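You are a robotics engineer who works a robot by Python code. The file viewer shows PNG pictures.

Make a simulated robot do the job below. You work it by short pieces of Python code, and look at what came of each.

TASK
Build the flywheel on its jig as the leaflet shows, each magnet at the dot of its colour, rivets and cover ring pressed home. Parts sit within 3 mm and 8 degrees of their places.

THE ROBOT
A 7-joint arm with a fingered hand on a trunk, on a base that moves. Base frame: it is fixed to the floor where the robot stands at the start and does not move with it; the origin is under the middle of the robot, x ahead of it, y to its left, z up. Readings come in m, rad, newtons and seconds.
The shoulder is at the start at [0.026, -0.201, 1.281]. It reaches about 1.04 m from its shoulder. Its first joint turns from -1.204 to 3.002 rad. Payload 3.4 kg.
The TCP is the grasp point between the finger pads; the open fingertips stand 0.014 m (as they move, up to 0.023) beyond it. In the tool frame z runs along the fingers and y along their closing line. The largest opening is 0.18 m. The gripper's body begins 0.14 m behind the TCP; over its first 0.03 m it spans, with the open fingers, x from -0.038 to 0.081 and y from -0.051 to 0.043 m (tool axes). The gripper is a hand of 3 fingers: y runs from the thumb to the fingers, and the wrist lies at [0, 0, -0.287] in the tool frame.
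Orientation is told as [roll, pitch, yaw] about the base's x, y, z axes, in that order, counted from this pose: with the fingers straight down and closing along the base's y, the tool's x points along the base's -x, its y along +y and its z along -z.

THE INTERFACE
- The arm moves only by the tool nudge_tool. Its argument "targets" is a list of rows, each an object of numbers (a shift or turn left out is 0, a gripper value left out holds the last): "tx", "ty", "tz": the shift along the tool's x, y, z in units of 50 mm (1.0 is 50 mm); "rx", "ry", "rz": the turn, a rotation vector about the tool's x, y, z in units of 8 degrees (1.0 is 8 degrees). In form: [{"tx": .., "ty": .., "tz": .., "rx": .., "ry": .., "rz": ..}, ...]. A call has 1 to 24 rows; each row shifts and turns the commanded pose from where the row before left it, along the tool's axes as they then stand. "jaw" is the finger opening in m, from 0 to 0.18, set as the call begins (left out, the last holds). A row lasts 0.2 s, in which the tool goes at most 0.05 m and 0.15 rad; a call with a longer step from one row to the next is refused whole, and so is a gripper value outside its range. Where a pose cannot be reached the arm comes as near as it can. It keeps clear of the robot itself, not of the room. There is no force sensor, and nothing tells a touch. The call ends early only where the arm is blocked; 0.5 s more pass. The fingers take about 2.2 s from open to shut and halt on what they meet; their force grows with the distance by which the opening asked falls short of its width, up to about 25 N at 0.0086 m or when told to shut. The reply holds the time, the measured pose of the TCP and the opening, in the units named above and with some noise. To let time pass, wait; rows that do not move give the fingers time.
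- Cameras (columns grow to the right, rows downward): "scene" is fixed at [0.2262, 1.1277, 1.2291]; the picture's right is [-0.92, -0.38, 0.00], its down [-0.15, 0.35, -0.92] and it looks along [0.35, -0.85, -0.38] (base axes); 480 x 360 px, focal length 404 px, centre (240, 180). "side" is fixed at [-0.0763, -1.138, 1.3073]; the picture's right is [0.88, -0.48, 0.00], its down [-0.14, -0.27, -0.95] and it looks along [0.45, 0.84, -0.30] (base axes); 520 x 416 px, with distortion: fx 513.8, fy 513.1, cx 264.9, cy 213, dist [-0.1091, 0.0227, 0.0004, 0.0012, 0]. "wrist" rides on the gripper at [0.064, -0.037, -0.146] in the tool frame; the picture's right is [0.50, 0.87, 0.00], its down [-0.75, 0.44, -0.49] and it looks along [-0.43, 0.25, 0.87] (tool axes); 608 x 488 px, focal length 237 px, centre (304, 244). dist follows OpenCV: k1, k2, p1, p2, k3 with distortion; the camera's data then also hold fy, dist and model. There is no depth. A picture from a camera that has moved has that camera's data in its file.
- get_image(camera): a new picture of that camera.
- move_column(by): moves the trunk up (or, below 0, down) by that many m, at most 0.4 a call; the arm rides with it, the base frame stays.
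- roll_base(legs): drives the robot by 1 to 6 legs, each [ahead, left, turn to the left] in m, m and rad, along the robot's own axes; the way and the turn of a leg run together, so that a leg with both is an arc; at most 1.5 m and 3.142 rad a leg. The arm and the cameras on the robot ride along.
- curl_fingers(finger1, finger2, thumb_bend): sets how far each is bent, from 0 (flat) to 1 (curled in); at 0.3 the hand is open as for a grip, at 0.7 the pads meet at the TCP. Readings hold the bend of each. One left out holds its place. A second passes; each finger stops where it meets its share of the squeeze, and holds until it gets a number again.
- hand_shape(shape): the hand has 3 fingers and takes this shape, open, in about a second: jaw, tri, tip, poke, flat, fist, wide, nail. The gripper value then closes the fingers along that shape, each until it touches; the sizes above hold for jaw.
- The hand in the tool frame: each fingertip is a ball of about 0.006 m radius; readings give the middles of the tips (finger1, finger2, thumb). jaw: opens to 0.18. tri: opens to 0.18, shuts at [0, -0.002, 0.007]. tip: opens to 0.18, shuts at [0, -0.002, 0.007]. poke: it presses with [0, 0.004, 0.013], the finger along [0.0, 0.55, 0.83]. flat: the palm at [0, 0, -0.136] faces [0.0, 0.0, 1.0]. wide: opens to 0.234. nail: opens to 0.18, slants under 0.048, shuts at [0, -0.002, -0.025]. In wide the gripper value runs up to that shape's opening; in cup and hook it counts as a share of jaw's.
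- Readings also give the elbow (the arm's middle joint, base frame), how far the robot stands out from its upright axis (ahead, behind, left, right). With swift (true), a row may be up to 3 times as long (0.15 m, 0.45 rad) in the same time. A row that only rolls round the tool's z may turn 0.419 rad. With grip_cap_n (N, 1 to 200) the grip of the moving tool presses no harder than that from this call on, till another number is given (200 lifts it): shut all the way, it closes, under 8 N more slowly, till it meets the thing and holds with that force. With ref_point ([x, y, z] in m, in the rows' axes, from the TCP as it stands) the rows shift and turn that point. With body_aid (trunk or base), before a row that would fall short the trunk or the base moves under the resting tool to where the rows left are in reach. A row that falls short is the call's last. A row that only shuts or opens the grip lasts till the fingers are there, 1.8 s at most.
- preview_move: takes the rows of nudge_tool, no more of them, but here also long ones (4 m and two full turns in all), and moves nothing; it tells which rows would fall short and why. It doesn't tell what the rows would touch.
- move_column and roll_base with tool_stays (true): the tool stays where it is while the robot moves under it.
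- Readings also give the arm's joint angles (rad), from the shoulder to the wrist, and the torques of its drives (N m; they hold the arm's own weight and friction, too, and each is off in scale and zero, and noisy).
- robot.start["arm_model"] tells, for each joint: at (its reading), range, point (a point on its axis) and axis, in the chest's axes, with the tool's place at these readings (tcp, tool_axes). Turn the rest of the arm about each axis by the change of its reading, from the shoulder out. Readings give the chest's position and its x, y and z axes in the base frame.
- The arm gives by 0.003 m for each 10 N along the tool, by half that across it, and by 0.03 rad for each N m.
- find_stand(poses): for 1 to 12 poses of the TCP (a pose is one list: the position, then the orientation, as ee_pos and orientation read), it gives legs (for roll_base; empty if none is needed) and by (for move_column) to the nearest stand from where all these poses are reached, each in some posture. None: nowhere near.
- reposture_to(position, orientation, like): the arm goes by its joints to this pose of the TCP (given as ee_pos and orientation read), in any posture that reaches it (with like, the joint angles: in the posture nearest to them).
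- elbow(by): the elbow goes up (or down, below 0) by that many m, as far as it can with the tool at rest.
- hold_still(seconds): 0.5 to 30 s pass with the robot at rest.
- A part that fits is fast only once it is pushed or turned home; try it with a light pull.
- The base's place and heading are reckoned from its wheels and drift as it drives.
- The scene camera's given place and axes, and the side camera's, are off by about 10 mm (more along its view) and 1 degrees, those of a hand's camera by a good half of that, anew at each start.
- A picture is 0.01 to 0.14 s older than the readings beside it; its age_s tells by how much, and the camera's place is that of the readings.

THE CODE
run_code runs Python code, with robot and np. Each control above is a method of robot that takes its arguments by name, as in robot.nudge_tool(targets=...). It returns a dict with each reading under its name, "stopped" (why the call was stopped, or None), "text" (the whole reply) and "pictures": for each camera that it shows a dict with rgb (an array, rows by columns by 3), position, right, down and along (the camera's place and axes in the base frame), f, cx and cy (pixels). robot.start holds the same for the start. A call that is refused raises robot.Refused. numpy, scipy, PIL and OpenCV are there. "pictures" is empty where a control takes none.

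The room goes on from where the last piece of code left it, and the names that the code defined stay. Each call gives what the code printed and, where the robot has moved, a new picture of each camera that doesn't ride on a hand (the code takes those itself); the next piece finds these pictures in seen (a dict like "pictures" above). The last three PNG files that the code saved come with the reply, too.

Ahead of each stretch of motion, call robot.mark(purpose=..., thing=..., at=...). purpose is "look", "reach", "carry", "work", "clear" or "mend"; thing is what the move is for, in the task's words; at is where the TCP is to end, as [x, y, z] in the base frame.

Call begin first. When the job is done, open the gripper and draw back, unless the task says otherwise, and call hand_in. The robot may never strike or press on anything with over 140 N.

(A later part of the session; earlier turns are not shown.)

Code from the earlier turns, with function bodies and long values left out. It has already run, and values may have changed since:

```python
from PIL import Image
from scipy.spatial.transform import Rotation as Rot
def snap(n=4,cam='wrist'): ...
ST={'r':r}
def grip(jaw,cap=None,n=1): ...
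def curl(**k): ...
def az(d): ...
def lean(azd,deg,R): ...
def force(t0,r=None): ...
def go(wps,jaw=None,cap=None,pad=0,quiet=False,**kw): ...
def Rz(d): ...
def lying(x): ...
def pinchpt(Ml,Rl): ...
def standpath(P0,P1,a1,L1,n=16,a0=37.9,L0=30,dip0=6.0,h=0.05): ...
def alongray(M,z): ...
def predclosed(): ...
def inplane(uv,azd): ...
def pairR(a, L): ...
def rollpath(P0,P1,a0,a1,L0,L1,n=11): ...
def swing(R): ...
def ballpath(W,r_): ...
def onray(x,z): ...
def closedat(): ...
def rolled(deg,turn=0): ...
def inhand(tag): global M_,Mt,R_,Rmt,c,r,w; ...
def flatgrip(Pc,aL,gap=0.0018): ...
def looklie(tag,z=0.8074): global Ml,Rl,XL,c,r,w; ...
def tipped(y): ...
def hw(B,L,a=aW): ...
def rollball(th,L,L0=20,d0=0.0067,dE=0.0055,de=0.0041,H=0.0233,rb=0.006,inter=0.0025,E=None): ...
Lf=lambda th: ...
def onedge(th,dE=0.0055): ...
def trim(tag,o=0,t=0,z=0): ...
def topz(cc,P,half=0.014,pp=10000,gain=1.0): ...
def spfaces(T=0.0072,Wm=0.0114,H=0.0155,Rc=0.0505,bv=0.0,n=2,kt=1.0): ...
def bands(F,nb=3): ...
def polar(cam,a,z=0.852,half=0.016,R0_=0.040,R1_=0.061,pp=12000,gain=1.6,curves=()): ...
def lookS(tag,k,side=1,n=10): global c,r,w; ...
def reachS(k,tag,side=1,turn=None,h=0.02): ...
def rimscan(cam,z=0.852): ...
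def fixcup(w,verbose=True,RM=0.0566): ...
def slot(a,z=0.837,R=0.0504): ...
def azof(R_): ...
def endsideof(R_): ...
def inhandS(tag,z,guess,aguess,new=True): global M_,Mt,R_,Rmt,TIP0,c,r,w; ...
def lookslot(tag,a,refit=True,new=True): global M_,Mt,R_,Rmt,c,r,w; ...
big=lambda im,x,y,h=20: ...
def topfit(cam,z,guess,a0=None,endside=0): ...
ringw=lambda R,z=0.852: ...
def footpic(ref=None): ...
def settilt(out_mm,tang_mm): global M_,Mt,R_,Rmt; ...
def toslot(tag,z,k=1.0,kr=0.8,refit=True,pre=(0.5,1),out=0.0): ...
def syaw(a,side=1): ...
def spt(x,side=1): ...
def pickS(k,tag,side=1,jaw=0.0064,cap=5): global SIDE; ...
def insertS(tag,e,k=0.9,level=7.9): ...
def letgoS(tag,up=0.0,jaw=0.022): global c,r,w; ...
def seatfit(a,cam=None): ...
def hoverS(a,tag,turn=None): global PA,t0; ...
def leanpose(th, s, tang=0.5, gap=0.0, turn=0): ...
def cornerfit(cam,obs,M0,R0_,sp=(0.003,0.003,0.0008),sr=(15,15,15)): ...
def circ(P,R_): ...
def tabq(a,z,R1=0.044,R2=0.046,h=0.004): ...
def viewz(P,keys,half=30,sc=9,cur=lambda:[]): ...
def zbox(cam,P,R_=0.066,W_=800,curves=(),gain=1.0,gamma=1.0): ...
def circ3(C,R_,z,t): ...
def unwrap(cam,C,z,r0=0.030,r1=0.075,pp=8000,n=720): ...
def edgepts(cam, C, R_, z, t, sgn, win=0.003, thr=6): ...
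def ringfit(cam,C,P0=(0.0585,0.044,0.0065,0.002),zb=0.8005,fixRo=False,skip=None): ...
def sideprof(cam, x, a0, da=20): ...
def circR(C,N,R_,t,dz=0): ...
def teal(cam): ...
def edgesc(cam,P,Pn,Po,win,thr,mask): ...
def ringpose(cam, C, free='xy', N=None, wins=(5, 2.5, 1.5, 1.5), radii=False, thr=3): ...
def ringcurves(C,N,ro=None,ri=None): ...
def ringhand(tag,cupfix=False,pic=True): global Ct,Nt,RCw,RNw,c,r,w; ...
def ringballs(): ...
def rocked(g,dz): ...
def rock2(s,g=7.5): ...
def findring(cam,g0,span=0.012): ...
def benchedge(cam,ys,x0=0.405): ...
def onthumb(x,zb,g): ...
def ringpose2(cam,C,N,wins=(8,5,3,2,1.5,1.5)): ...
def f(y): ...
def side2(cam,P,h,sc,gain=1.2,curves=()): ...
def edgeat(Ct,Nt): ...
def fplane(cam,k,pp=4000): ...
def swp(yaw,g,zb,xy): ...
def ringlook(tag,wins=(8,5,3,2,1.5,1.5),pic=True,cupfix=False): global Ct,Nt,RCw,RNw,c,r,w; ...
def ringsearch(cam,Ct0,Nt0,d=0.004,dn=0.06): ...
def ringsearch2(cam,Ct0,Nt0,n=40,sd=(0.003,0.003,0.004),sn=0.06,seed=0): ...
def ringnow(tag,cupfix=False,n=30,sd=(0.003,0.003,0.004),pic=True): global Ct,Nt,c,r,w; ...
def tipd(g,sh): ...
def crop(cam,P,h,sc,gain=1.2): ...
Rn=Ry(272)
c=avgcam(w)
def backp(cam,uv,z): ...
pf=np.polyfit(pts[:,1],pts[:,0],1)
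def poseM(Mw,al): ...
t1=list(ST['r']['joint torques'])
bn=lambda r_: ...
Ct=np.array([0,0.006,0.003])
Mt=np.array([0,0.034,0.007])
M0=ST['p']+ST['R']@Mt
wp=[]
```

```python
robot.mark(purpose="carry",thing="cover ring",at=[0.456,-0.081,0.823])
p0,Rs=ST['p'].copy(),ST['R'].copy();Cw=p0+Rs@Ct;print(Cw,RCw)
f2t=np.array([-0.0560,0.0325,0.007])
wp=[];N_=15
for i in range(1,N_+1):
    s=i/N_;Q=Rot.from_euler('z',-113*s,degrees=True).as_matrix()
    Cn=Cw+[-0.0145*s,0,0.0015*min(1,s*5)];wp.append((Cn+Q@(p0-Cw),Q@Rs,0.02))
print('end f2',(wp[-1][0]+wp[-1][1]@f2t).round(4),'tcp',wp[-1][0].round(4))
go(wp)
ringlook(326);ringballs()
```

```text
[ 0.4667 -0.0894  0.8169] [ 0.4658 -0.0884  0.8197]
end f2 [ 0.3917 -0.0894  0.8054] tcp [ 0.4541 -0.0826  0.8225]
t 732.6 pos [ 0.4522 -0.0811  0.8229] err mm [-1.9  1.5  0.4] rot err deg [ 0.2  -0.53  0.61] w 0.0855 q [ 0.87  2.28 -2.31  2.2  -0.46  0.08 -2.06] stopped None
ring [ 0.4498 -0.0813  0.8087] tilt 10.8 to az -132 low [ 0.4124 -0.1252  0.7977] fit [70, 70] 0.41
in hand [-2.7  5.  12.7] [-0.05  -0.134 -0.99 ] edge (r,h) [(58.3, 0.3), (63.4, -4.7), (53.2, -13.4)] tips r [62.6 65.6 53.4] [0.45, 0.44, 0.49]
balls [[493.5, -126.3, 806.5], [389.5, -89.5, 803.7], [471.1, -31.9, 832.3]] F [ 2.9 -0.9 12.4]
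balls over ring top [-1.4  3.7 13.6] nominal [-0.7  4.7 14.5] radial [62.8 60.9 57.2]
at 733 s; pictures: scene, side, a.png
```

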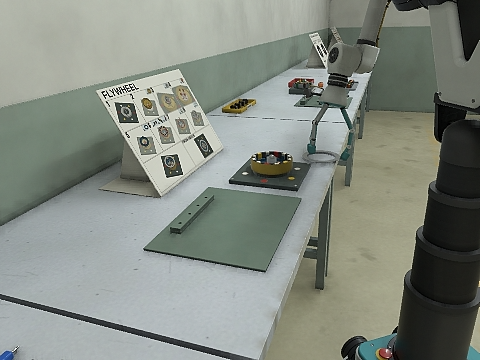

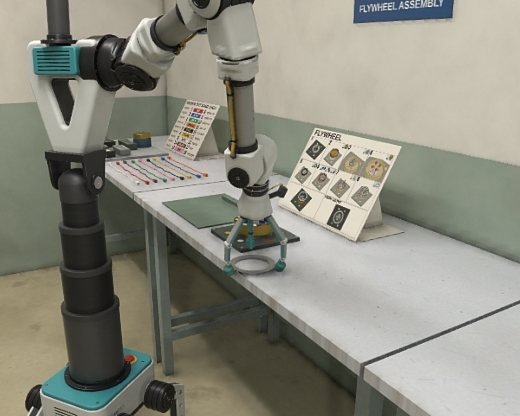

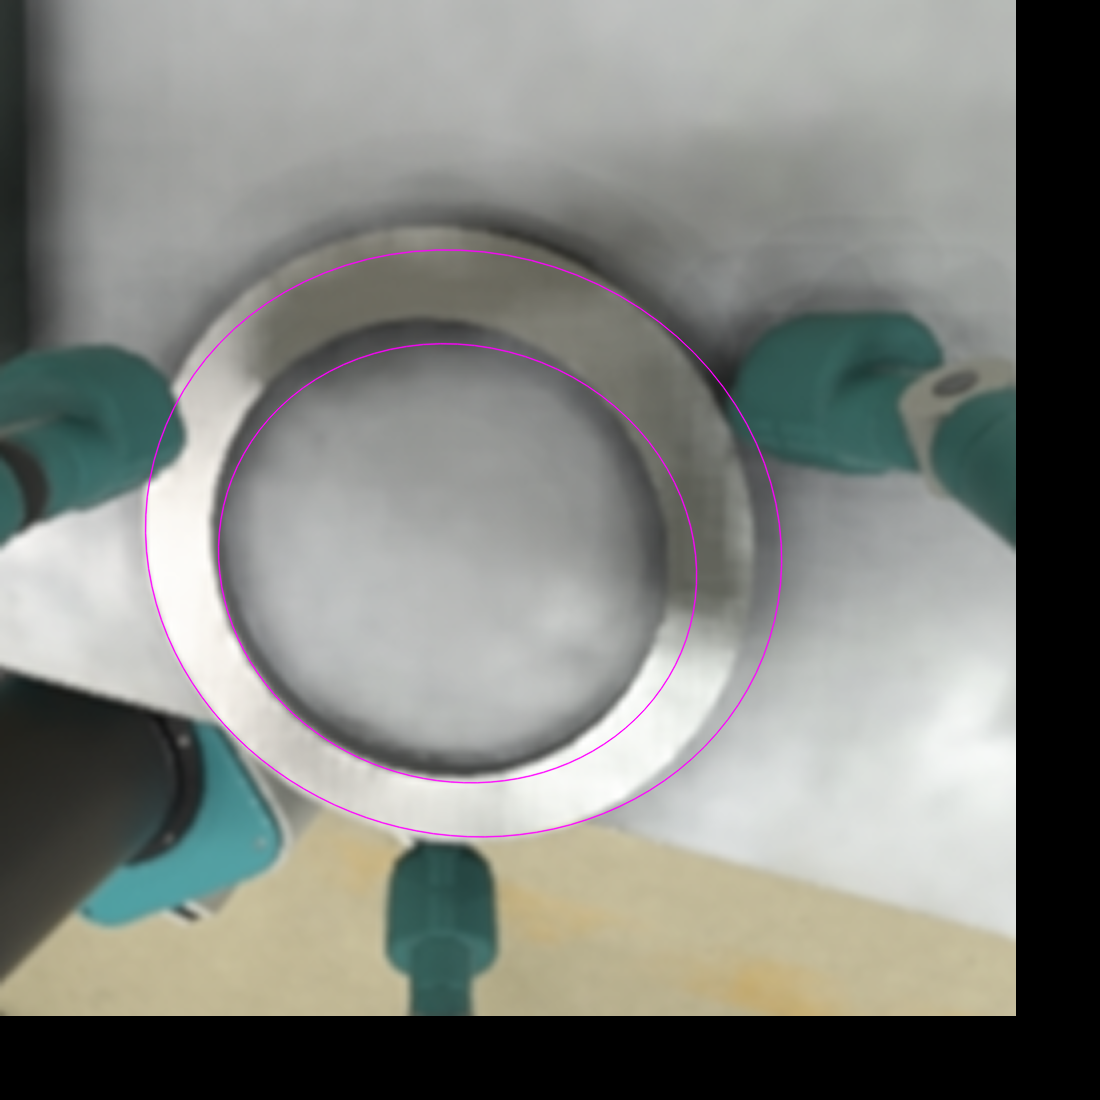

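```python
Ct=c['Rt'].T@(np.array([0.455,-0.072,0.807])-c['tcp']);Nt=c['Rt'].T@np.array([0,0,1.])
ringlook(326);ringballs();print(ST['r']['text'])
```

```text
ring [ 0.452  -0.0755  0.8061] tilt 0.3 to az -47 low [ 0.4918 -0.1186  0.8058] fit [96, 120] 0.18
in hand [-2.7 -0.1 17.1] [ 0.022 -0.304 -0.953] edge (r,h) [(55.8, -2.4), (59.9, 0.6), (56.0, -28.0)] tips r [62.6 65.6 53.4] [0.45, 0.44, 0.49]
balls [[493.5, -126.3, 806.5], [389.5, -89.5, 803.7], [471.1, -31.9, 832.3]] F [ 2.9 -0.9 12.4]
balls over ring top [ 0.7 -2.6 26.2] nominal [ 1.4 -1.  28.5] radial [65.6 64.1 47.6]
clock: 732.6
ee_pos: [0.4522, -0.0811, 0.8229]
orientation: [-0.312, 0.019, 2.782]
gripper_width: 0.0855
shape: fingers
bend: [0.45, 0.44, 0.49]
fingertips: [[0.0541, 0.0314, 0.0076], [-0.0562, 0.0339, 0.0077], [0.0003, -0.0534, 0.0067]]
joint angles: [0.869, 2.281, -2.306, 2.203, -0.463, 0.075, -2.063]
joint torques: [-8.51, 10.9, 2.0, 2.33, 0.07, 0.22, 0.06]
elbow: [0.293, -0.2455, 1.4286]
joints allow a turn about the tool's z of: [6.283, -1.745]
trunk travel left (down, up): [-0.396, 0.146]
robot x, y, heading: [0.0959, 0.2474, 0.695]
stands out: [0.265, 0.271, 0.258, 0.602]
chest position: [0.1035, 0.2478, 1.2918]
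chest axes: [[0.7692, 0.6388, -0.0149], [-0.6388, 0.7693, 0.0053], [0.0149, 0.0055, 0.9999]]
at 733 s; pictures: a.png
```

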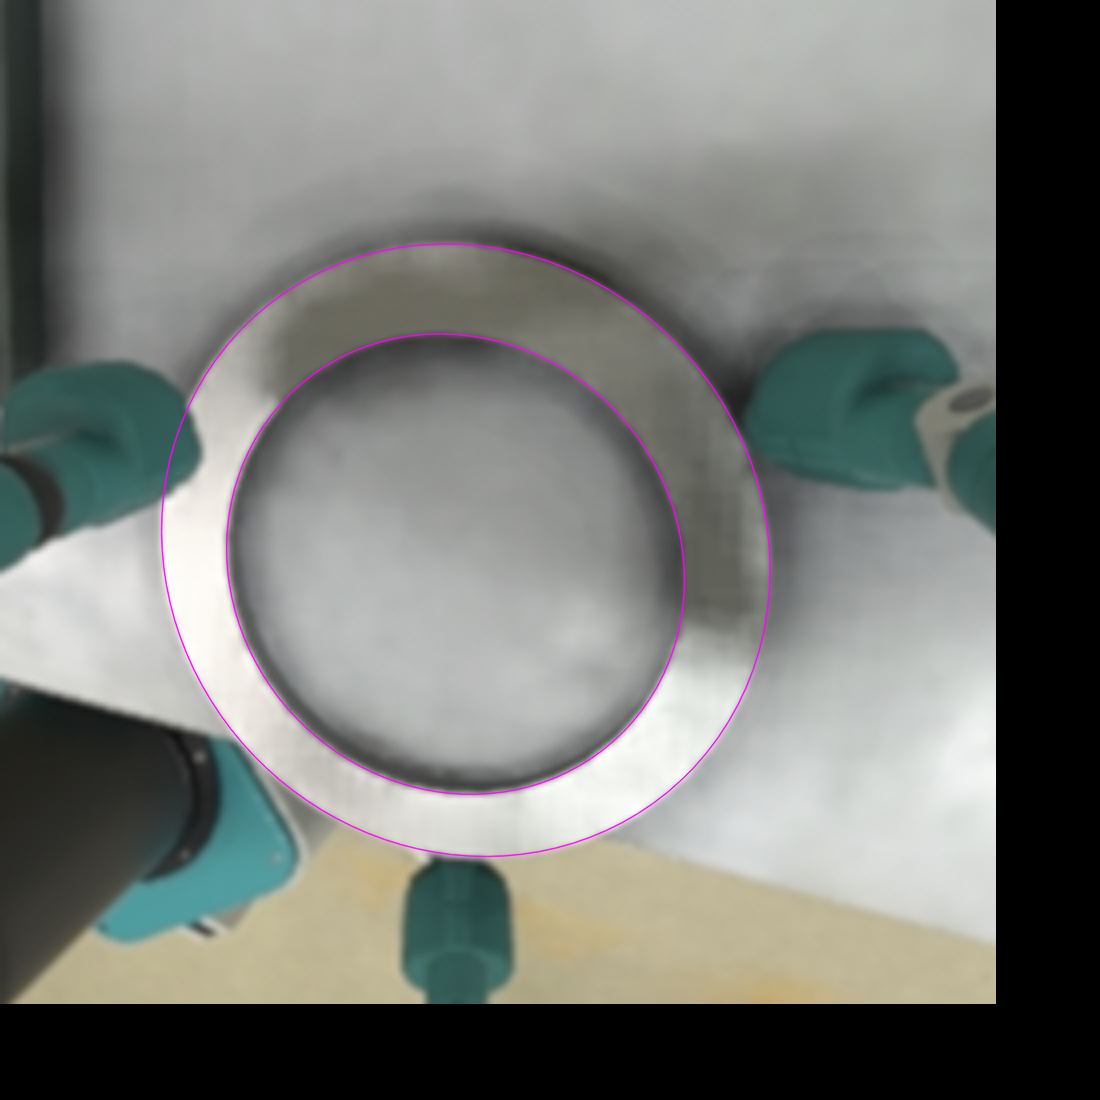

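```python
RC0=RCw.copy();e_=az(182.3);edgeP=lambda y:np.array([np.polyval(pf,y),y,0.8005])
din=lambda P:float(-(np.array(P)-edgeP(P[1]))@e_)
E0=np.r_[(RC0+din(RC0)*e_)[:2],0.8005];print(din(RC0),E0)
Mt=np.array([0,0.030,0.007])
def poseF(df,zf,zt,lat=0.0):
    al=np.degrees(np.arcsin((zf-zt)/90.))
    return poseM(E0-e_*df/1000+np.cross([0,0,1],e_)*lat/1000+[0,0,zf/1000],al)
robot.mark(purpose="mend",thing="cover ring",at=[0.465,-0.075,0.819])
p0,Rs=ST['p'].copy(),ST['R'].copy()
go([(p0+[0,0,0.016],None,0.008)],quiet=True)
pE,RE=poseF(92,21,31)
p1=ST['p'].copy();wp=[];N_=14
sw=Rot.from_matrix(Rz(113)@Rs);rv=(Rot.from_matrix(RE)*sw.inv()).as_rotvec()
for i in range(1,N_+2):
    s=i/(N_+1);R_=Rz(113*(s-1))@Rot.from_rotvec(rv*s).as_matrix()@sw.as_matrix();wp.append((p1+(pE-p1)*s,R_,0.03))
T3=np.array([[0.062*np.cos(np.radians(a_)),0.062*np.sin(np.radians(a_)),0.007] for a_ in (30,150,270)])
print([round(min((p_+T3@R_.T)[:,2])-0.8005,4) for p_,R_,_ in wp])
pD,RD=poseF(91.5,7.6,17.5)
go(wp+[(pD,RD,0.005)],jaw=0.109,cap=12)
Ct=RD.T@(RC0-pD);Nt=RD.T@np.array([0,0,1.])
ringlook(327);ringballs();t1=list(ST['r']['joint torques']);print(din(RCw))
```

```text
0.04831567803650785 [ 0.4037 -0.0774  0.8005]
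[np.float64(0.0213), np.float64(0.0213), np.float64(0.0212), np.float64(0.0212), np.float64(0.0212), np.float64(0.0211), np.float64(0.0211), np.float64(0.0211), np.float64(0.021), np.float64(0.021), np.float64(0.021), np.float64(0.0209), np.float64(0.0209), np.float64(0.0209), np.float64(0.0209)]
t 737.5 pos [ 0.4657 -0.0732  0.8181] err mm [-0.4  1.5 -0.3] rot err deg [ 0.06 -0.01 -0.01] w 0.1089 q [ 0.15  2.08 -1.42  2.13 -1.48  0.35 -2.48] stopped None
ring [ 0.4527 -0.0753  0.8057] tilt 0.5 to az 89 low [ 0.4518 -0.0166  0.8052] fit [107, 114] 0.1
in hand [ -2.1 -12.2  13.6] [ 0.01  -0.107 -0.994] edge (r,h) [(49.9, -3.1), (53.1, -2.0), (70.6, -12.9)] tips r [61.7 61.1 61. ] [0.46, 0.45, 0.46]
balls [[494.2, -18.3, 807.4], [497.1, -125.0, 806.9], [404.9, -74.6, 817.8]] F [-0.3  1.  -3.5]
balls over ring top [ 2.2  0.7 12.1] nominal [ 2.5  1.4 11.9] radial [70.5 66.6 47.8]
0.04904476246256711
at 737 s; pictures: scene, side, a.png
```

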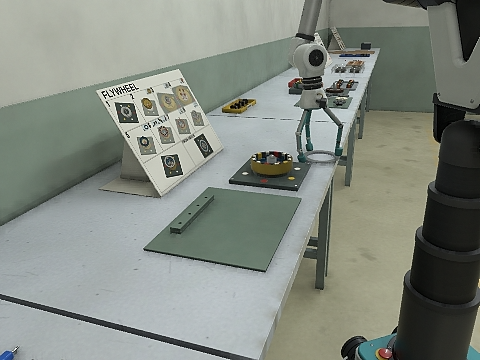

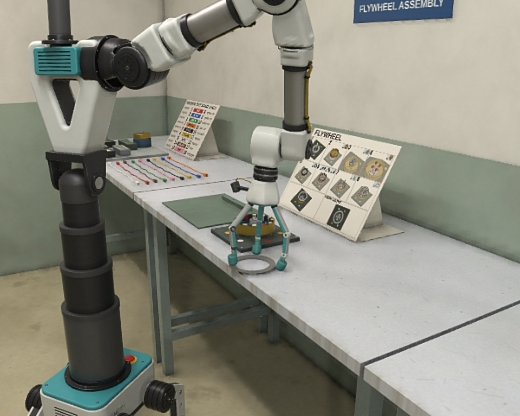

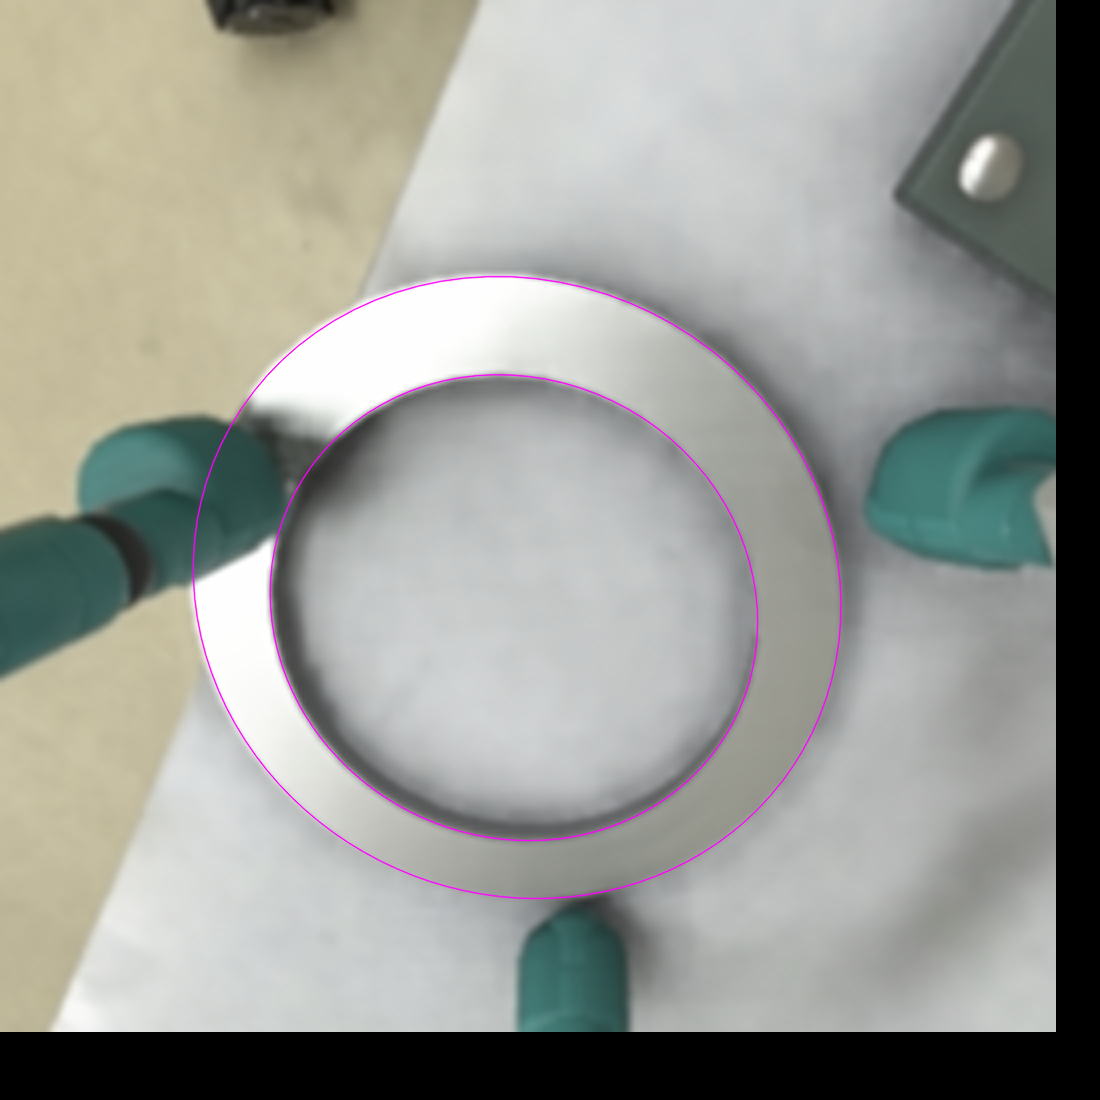

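```python
robot.mark(purpose="mend",thing="cover ring",at=[0.443,-0.078,0.814])
wp=[poseF(86,6.3,15.5,2.0)+(0.004,),poseF(69.5,6.3,13.5,2.0)+(0.005,),poseF(70,6.6,10,2.0)+(0.002,),poseF(70,6.8,6.3,2.0)+(0.0012,)]
go(wp,jaw=0.1055,cap=12)
Cg=E0-e_*0.031+[0,0,0.013];Ng=np.array([0,0,1.])*np.cos(0.2)+e_*np.sin(0.2)
Ct=ST['R'].T@(Cg-ST['p']);Nt=ST['R'].T@Ng
ringlook(328,wins=(12,8,5,3,2,1.5,1.5));ringballs();print(force(t1),din(RCw))
```

```text
t 739.6 pos [ 0.4434 -0.0764  0.8151] err mm [-0.3  1.2  1. ] rot err deg [ 0.17 -0.08  0.17] w 0.1066 q [ 0.27  2.09 -1.52  2.26 -2.08  0.34 -1.92] stopped None
ring [ 0.4335 -0.0778  0.8147] tilt 14.8 to az 179 low [ 0.3767 -0.0759  0.7997] fit [90, 112] 0.19
in hand [ -1.2 -10.3  -0.3] [ 0.015 -0.249 -0.969] edge (r,h) [(51.3, 15.8), (52.9, 17.5), (67.1, -7.4)] tips r [58.9 59.3 59.8] [0.47, 0.47, 0.46]
balls [[471.8, -24.3, 808.0], [474.4, -126.8, 807.3], [384.0, -78.3, 806.7]] F [ 0.3 -0.1 -3. ]
balls over ring top [-16.2 -17.8   4.9] nominal [-16.5 -18.2   5.8] radial [64.1 61.9 49.9]
[ 0.4 -0.9  0.5] 0.029690583880866175
at 740 s; pictures: scene, side, a.png
```

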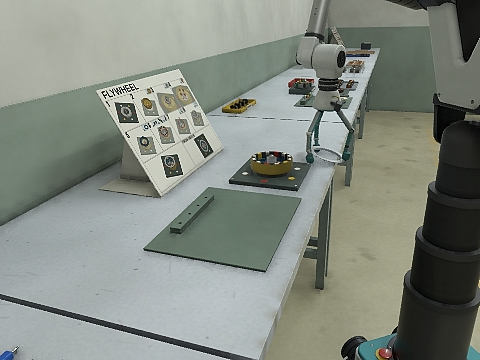

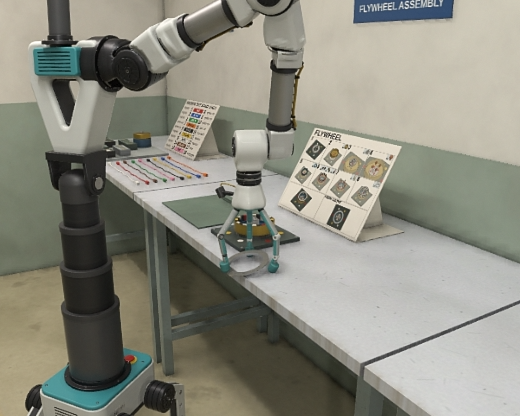

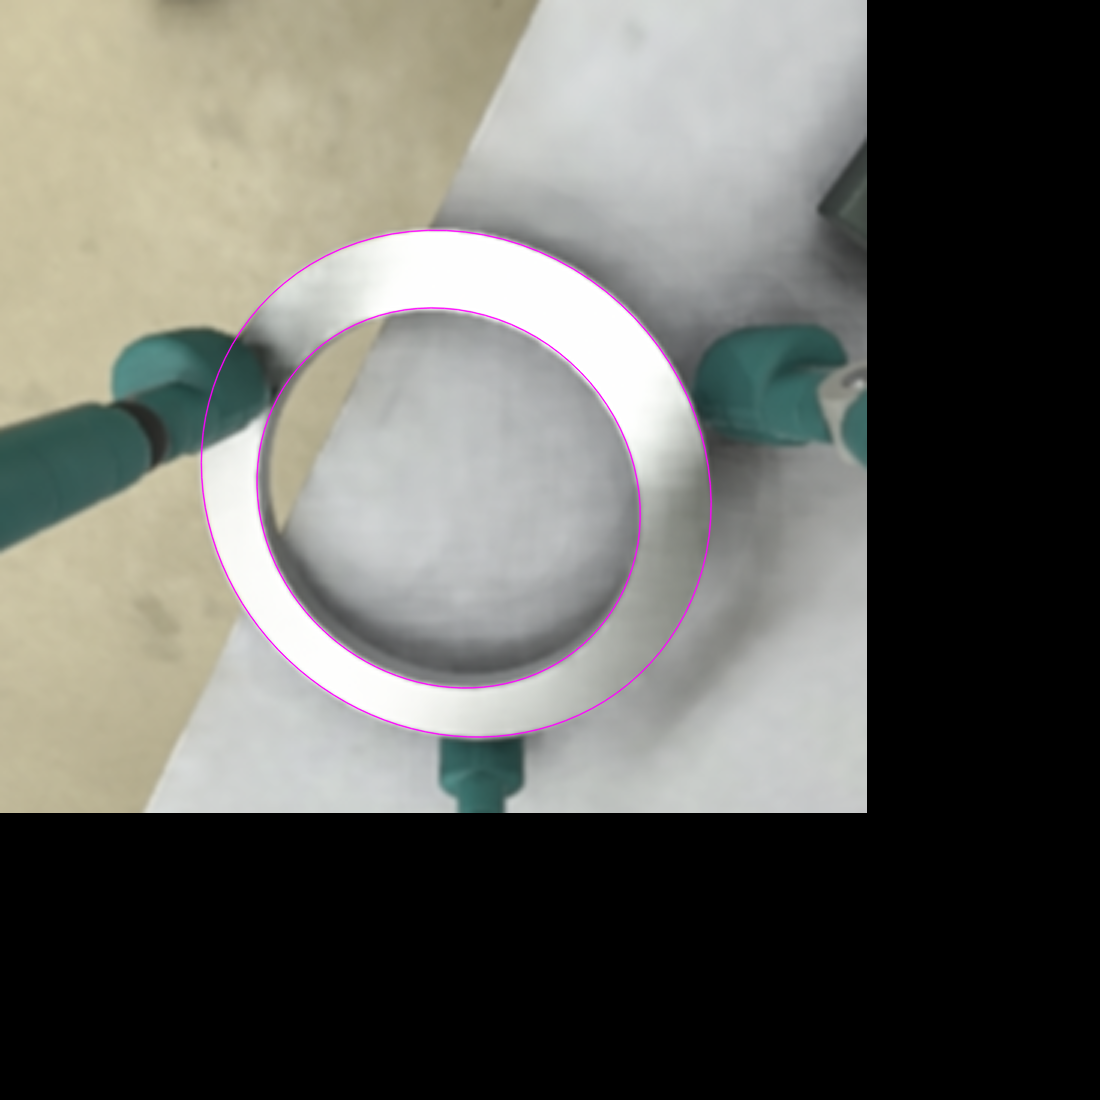

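```python
robot.mark(purpose="reach",thing="cover ring",at=[0.431,-0.079,0.807])
wp=[poseF(62.9,6.8,4.0,3.2)+(0.003,),poseF(59,6.8,0.3,3.2)+(0.0025,),poseF(57.3,6.8,-4.5,3.2)+(0.002,),poseF(57.3,6.8,-7,3.2)+(0.002,)]
Cg,Ng=RCw.copy(),RNw.copy()
go(wp)
Ct=ST['R'].T@(Cg-ST['p']);Nt=ST['R'].T@Ng
ringlook(329,wins=(12,8,5,3,2,1.5,1.5));ringballs();print(force(t1),din(RCw))
```

```text
t 741.7 pos [ 0.4303 -0.0764  0.8103] err mm [-0.1  3.   0.7] rot err deg [ 0.   -0.    0.22] w 0.1059 q [ 0.65  2.12 -1.84  2.4  -2.56  0.51 -1.61] stopped None
ring [ 0.426  -0.077   0.8161] tilt 38.5 to az -165 low [ 0.3819 -0.0898  0.7795] fit [72, 83] 0.35
in hand [ 0.1 -3.9 -7.2] [-0.14  -0.477 -0.868] edge (r,h) [(51.7, 37.8), (55.7, 23.9), (55.4, -14.1)] tips r [58.3 59.3 60.3] [0.47, 0.47, 0.46]
balls [[458.0, -24.8, 807.0], [462.5, -127.6, 806.8], [372.8, -78.8, 792.1]] F [ 1.9 -0.6  3.9]
balls over ring top [-34.8 -20.8  13.5] nominal [-36.5 -21.4  15.4] radial [51.2 59.5 56.8]
[ 1.7 -1.2  4.9] 0.022285305393225967
at 742 s; pictures: scene, side, a.png
```

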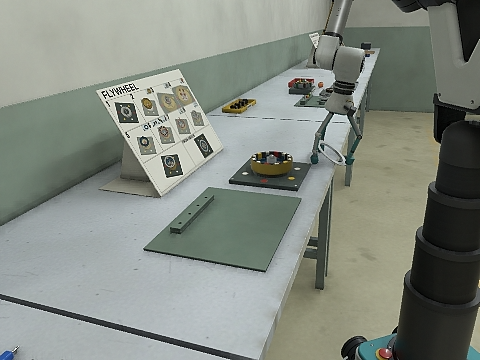

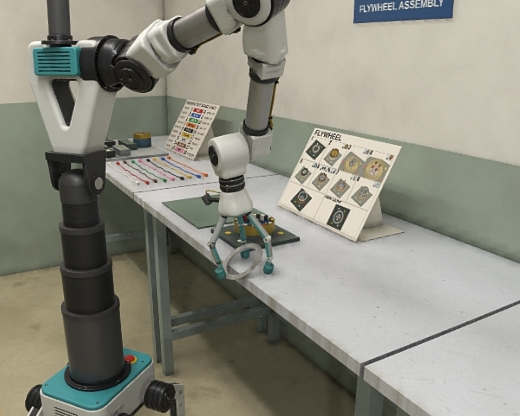

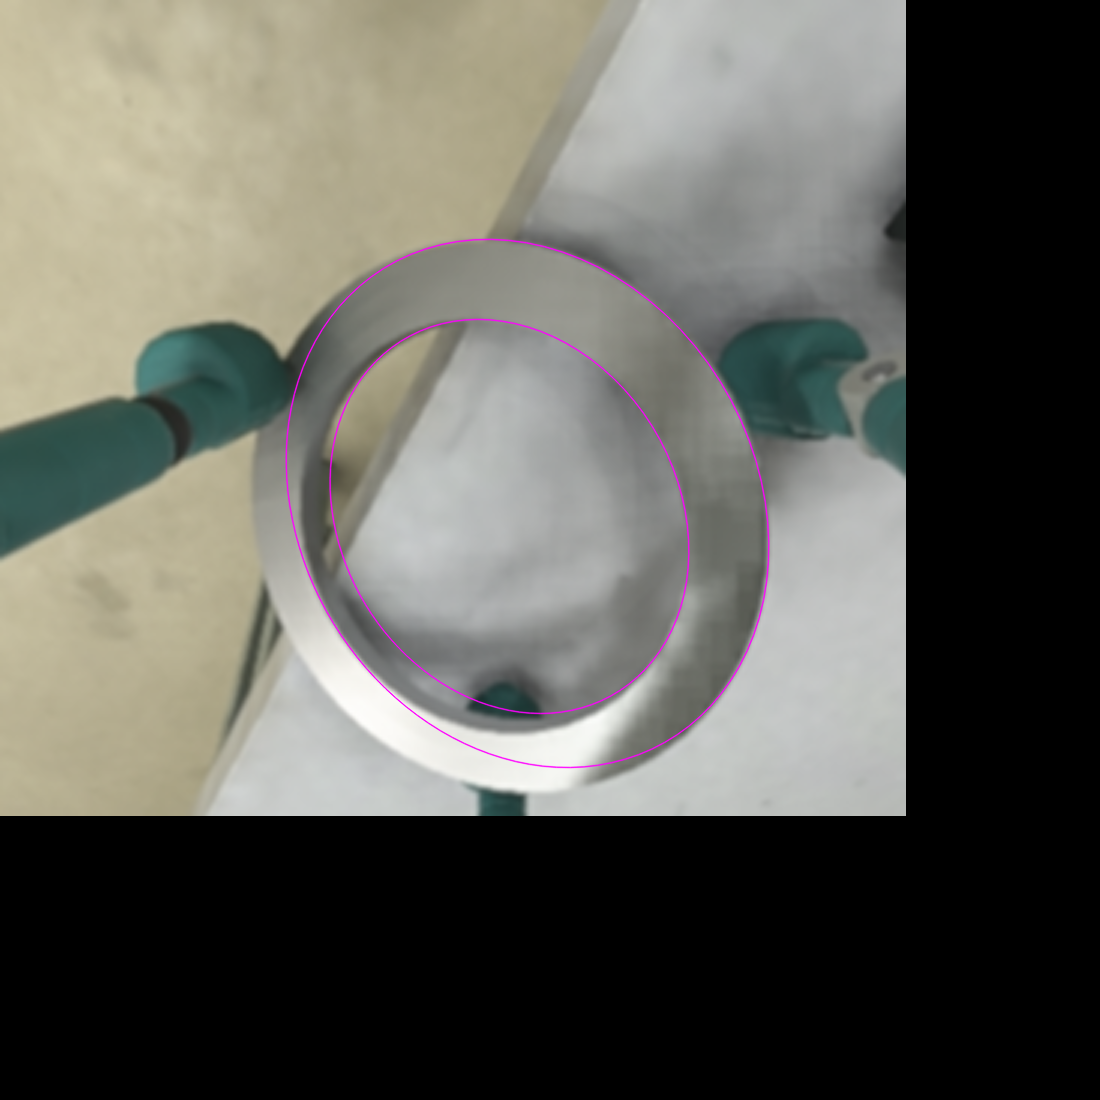

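```python
Cg=np.array([0.421,-0.083,0.817]);Ng=np.array([0,0,1.])*np.cos(0.58)+az(178)*np.sin(0.58)
Ct=c['Rt'].T@(Cg-c['tcp']);Nt=c['Rt'].T@Ng
ringlook(329,wins=(12,8,8,5,5,3,2,1.5,1.5));ringballs();print(din(RCw))
s_=snap(16,'side');sc_=snap(16,'scene')
Image.fromarray(np.hstack([crop(s_,np.array([0.43,-0.08,0.82]),40,9),crop(sc_,np.array([0.43,-0.08,0.82]),40,9)])).save('c.png')
```

```text
ring [ 0.4225 -0.0777  0.8206] tilt 35.3 to az -179 low [ 0.3746 -0.0796  0.7867] fit [99, 109] 0.11
in hand [ -0.5  -6.8 -12.3] [ 0.012 -0.444 -0.896] edge (r,h) [(52.5, 35.0), (52.9, 36.3), (59.4, -6.8)] tips r [58.3 59.3 60.3] [0.47, 0.47, 0.46]
balls [[458.0, -24.8, 807.0], [462.5, -127.6, 806.8], [372.8, -78.8, 792.1]] F [ 1.9 -0.6  3.9]
balls over ring top [-32.2 -33.8   5.5] nominal [-33.4 -34.7   7.3] radial [56.6 56.  57.1]
0.018726293781758545
at 742 s; pictures: a.png, c.png
```

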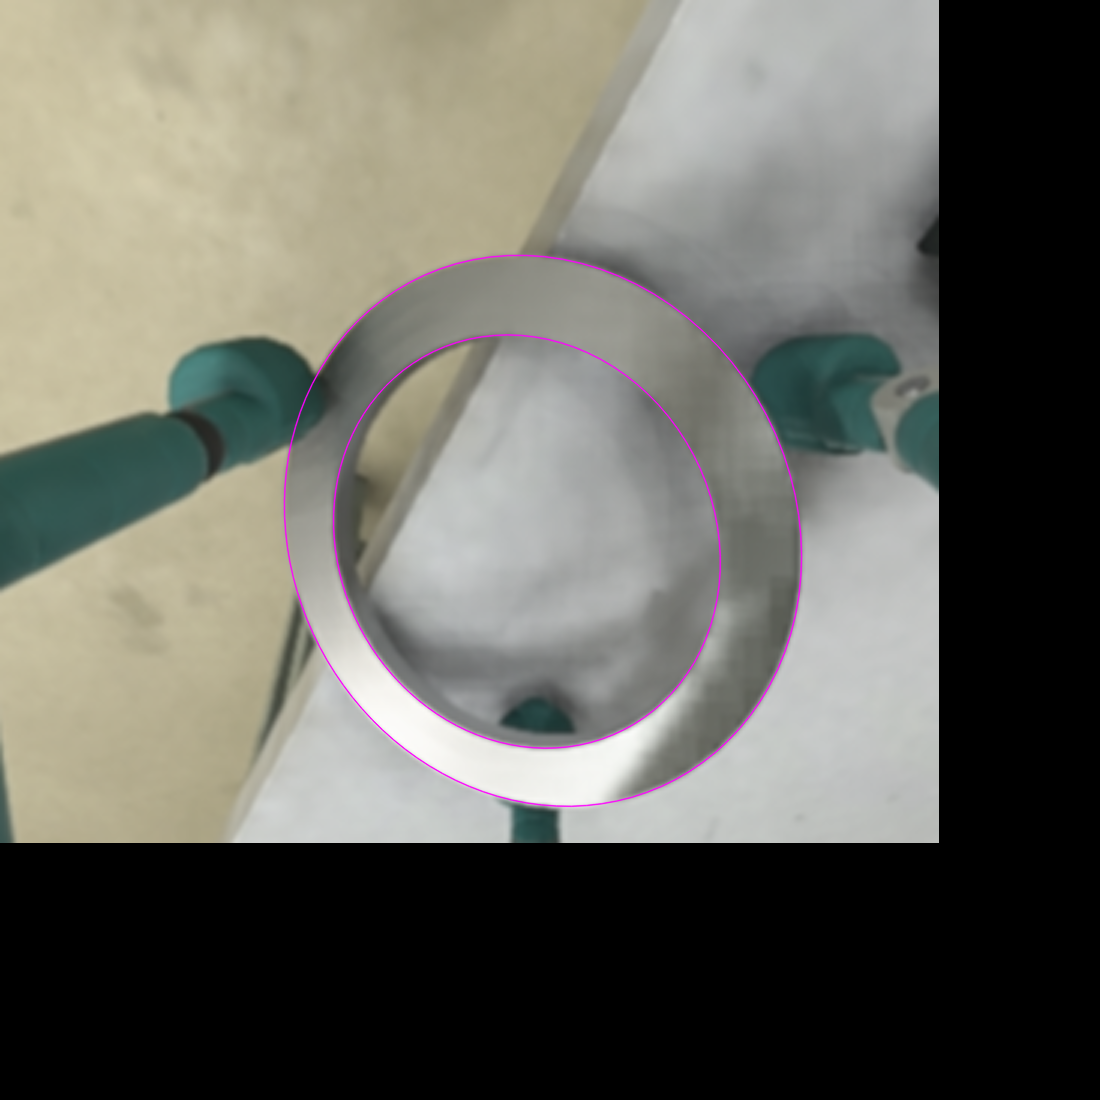

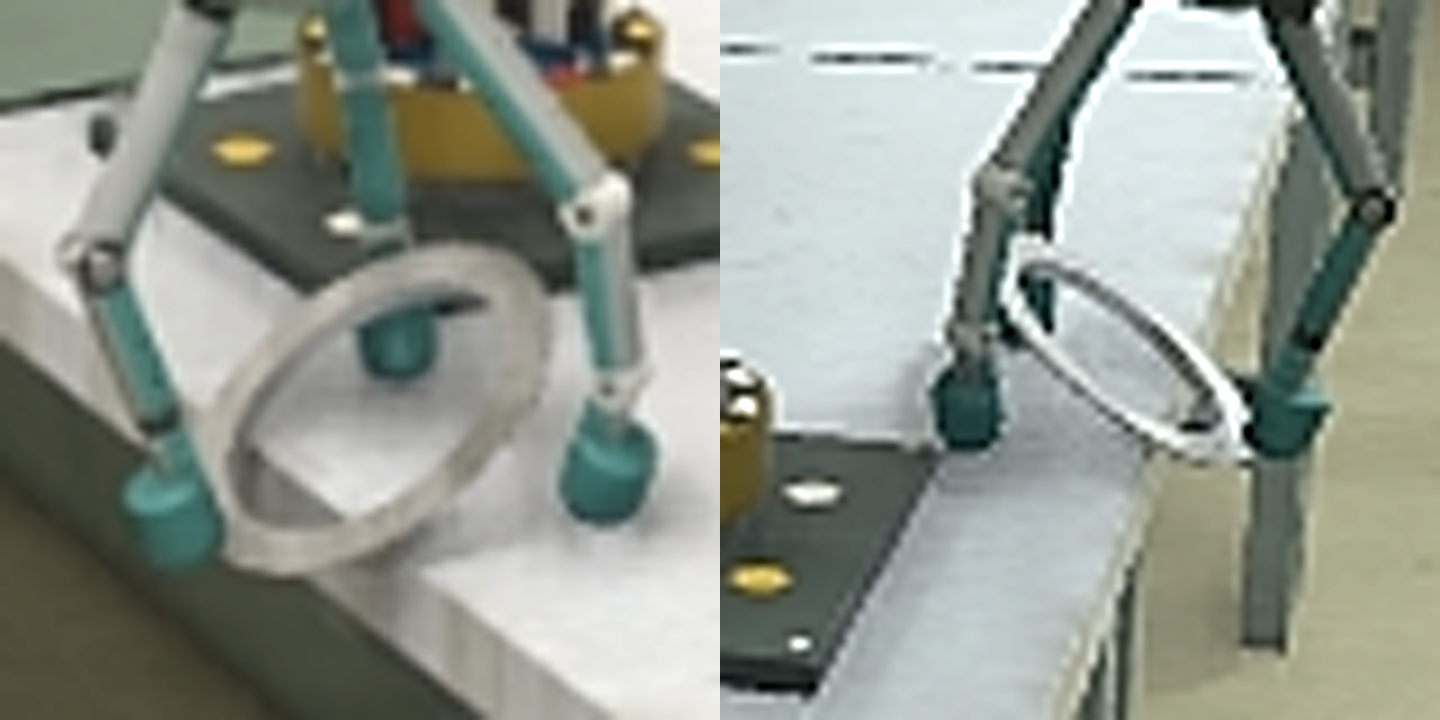

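```python
robot.mark(purpose="mend",thing="cover ring",at=[0.432,-0.079,0.813])
wp=[poseF(57.7,6.8,-4,3.2)+(0.001,),poseF(57.8,6.8,-1,3.2)+(0.0012,),poseF(58.2,6.8,4.8,3.2)+(0.0012,)]
go(wp)
Cg=E0-e_*0.025+[0,0,0.013];Ng=np.array([0,0,1.])*np.cos(0.25)+e_*np.sin(0.25)
Ct=ST['R'].T@(Cg-ST['p']);Nt=ST['R'].T@Ng
ringlook(330,wins=(12,8,8,5,5,3,2,1.5,1.5));ringballs();print(force(t1),din(RCw))
```

```text
t 743.2 pos [ 0.4308 -0.0774  0.8132] err mm [-1.1  1.9 -0.4] rot err deg [-0.05 -0.16  0.17] w 0.1052 q [ 0.36  2.09 -1.58  2.3  -2.21  0.39 -1.82] stopped None
ring [ 0.4277 -0.078   0.8116] tilt 12.7 to az -180 low [ 0.3704 -0.0798  0.7988] fit [96, 120] 0.2
in hand [-1.  -3.6  1.7] [ 0.004 -0.195 -0.981] edge (r,h) [(55.6, 11.3), (57.3, 11.9), (61.2, -6.1)] tips r [58.3 59.3 58.7] [0.47, 0.47, 0.47]
balls [[457.7, -24.7, 806.9], [462.0, -127.5, 807.1], [372.8, -78.9, 804.9]] F [ 1.1 -0.2  0.3]
balls over ring top [-11.3 -11.9   5.5] nominal [-11.7 -12.2   6.2] radial [60.2 59.3 55.1]
[ 1.2 -0.9  3.3] 0.02392399025900632
at 743 s; pictures: scene, side, a.png
```

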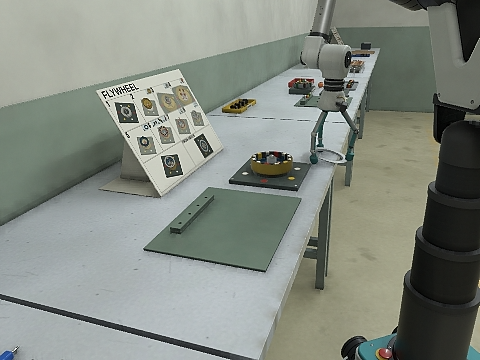

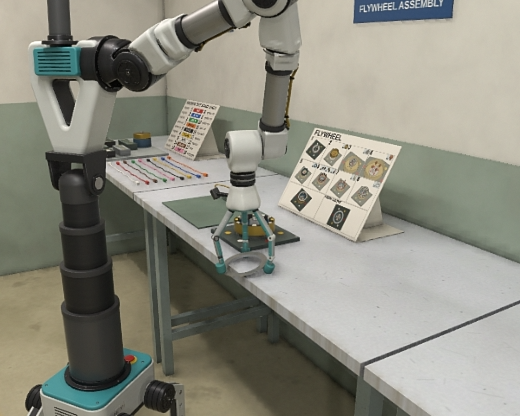

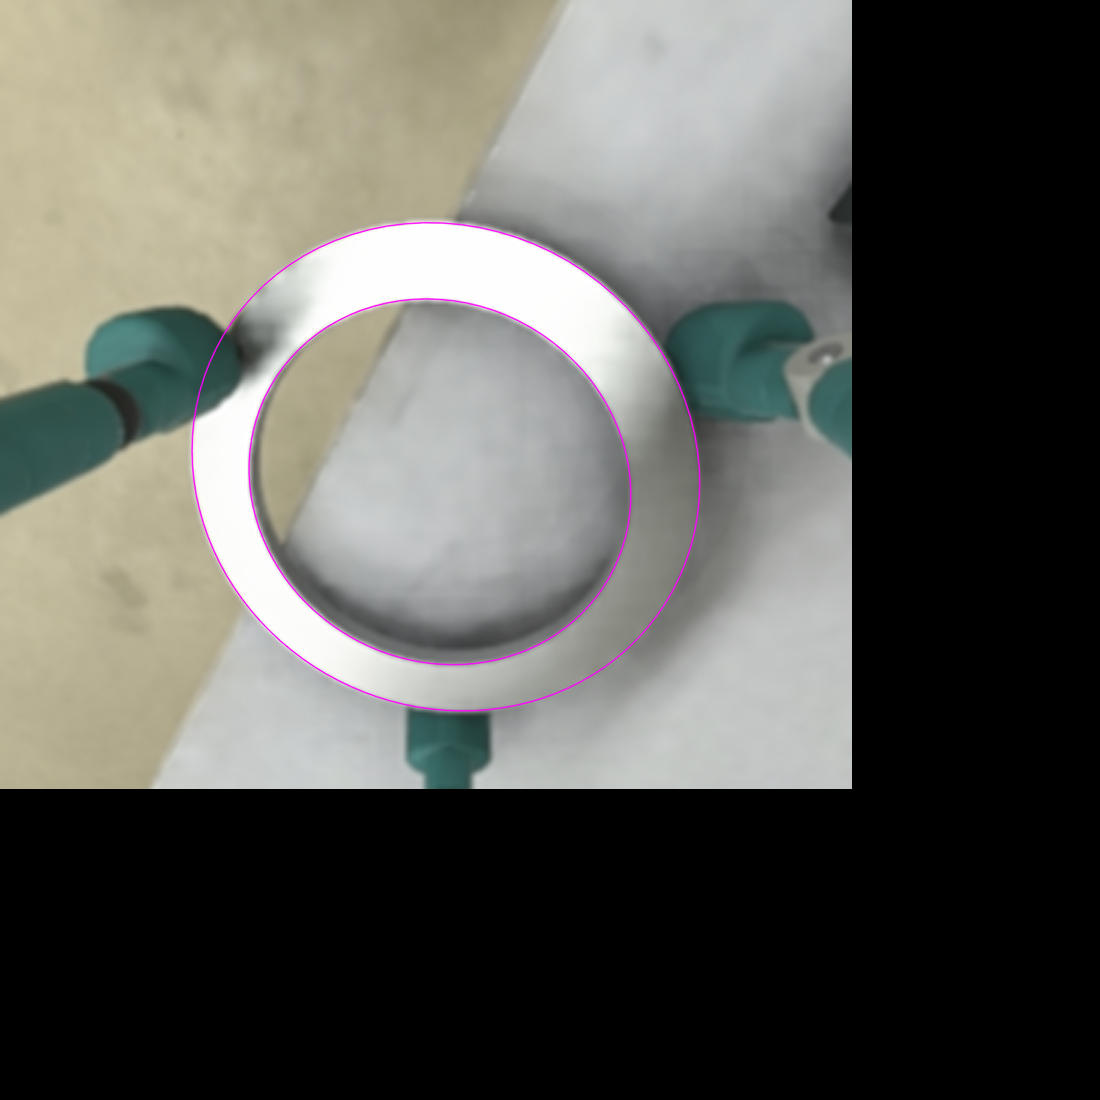

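```python
robot.mark(purpose="reach",thing="cover ring",at=[0.426,-0.079,0.810])
wp=[poseF(56.6,6.8,4.8,3.6)+(0.002,),poseF(54.6,6.8,3.9,3.6)+(0.0012,),poseF(52.9,6.8,1.0,3.6)+(0.0013,),poseF(52.3,6.8,-2.4,3.6)+(0.0013,),poseF(52.3,6.8,-4.5,3.6)+(0.0013,)]
Cg,Ng=RCw.copy(),RNw.copy()
go(wp,jaw=0.1105)
Ct=ST['R'].T@(Cg-ST['p']);Nt=ST['R'].T@Ng
ringlook(331,wins=(12,8,8,5,5,3,2,1.5,1.5));ringballs();print(force(t1),din(RCw))
```

```text
t 745.1 pos [ 0.4243 -0.078   0.8109] err mm [-1.2  2.   0.4] rot err deg [-0.18  0.1   0.22] w 0.11 q [ 0.6   2.11 -1.8   2.39 -2.52  0.49 -1.63] stopped None
ring [ 0.4261 -0.0783  0.8119] tilt 10.4 to az -179 low [ 0.3684 -0.0802  0.8013] fit [101, 120] 0.11
in hand [-0.5  1.4 -1.1] [ 0.    -0.054 -0.999] edge (r,h) [(58.9, 9.6), (59.8, 9.7), (57.2, 4.9)] tips r [62.2 62.  62. ] [0.46, 0.45, 0.45]
balls [[455.5, -23.5, 808.3], [458.2, -130.4, 808.2], [364.3, -79.1, 795.8]] F [ 2.2 -0.5  1.6]
balls over ring top [-9.1 -9.2 -4.7] nominal [-9.7 -9.7 -4.7] radial [61.7 60.6 63.8]
[ 2.1 -1.   2.9] 0.022369734730088905
at 745 s; pictures: scene, side, a.png
```

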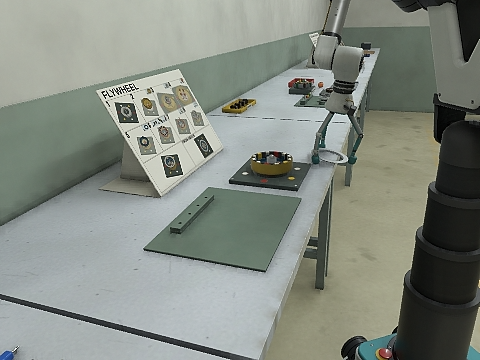

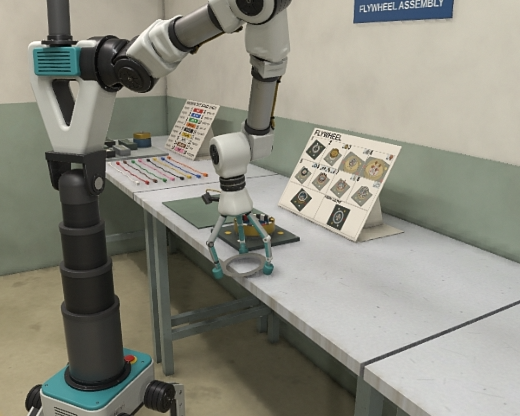

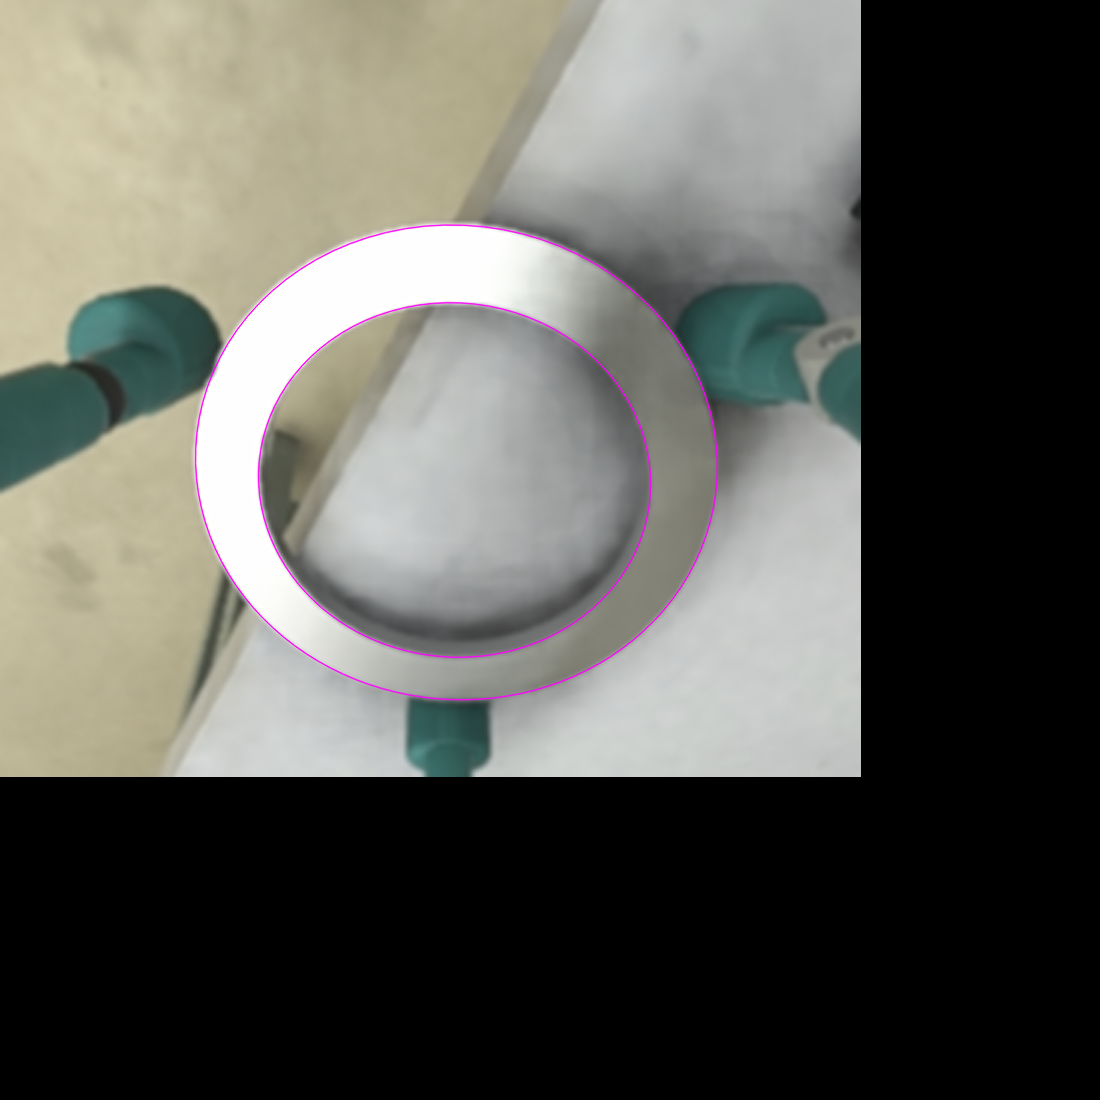

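```python
Cg,Ng=RCw.copy(),RNw.copy()
go([poseF(52.3,6.6,-8.5,3.6)+(0.0013,),poseF(52.0,6.4,-13,3.6)+(0.0013,)])
grip(0.1072,12,2)
Ct=ST['R'].T@(Cg+[0,0,0.002]-ST['p']);Nt=ST['R'].T@Ng
ringlook(332,wins=(12,8,8,5,5,3,2,1.5,1.5));ringballs();print(force(t1),din(RCw))
```

```text
t 746.5 pos [ 0.4234 -0.0799  0.8077] err mm [-1.6  0.1  0.4] rot err deg [ 0.24 -0.26  0.17] w 0.1097 q [ 0.87  2.17 -2.03  2.43 -2.68  0.56 -1.62] stopped None
t 747.7 pos [ 0.4236 -0.0792  0.8084] err mm [-1.4  0.8  1.1] rot err deg [ 0.24 -0.38  0.16] w 0.0891 q [ 0.87  2.18 -2.03  2.43 -2.68  0.56 -1.62] stopped None
tips [[0.0441, 0.0259, 0.0073], [-0.045, 0.0267, 0.007], [-0.0003, -0.0507, 0.0078]] [0.5, 0.5, 0.5]
ring [ 0.4317 -0.0805  0.8167] tilt 9.9 to az 174 low [ 0.3741 -0.0749  0.8066] fit [66, 73] 0.5
in hand [-1.8  8.8 -7.3] [ 0.026  0.051 -0.999] edge (r,h) [(60.9, 11.8), (64.3, 14.5), (49.8, 17.2)] tips r [51.1 52.3 50.7] [0.5, 0.5, 0.5]
balls [[449.9, -33.9, 806.3], [453.8, -122.9, 806.5], [376.9, -80.9, 788.9]] F [ 2.8 -1.5  9.9]
balls over ring top [-12.5 -14.5 -18.1] nominal [-11.7 -14.5 -17.8] radial [49.5 46.7 58.7]
[ 2.7 -1.8  8.9] 0.027829149467384125
at 748 s; pictures: scene, side, a.png
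```

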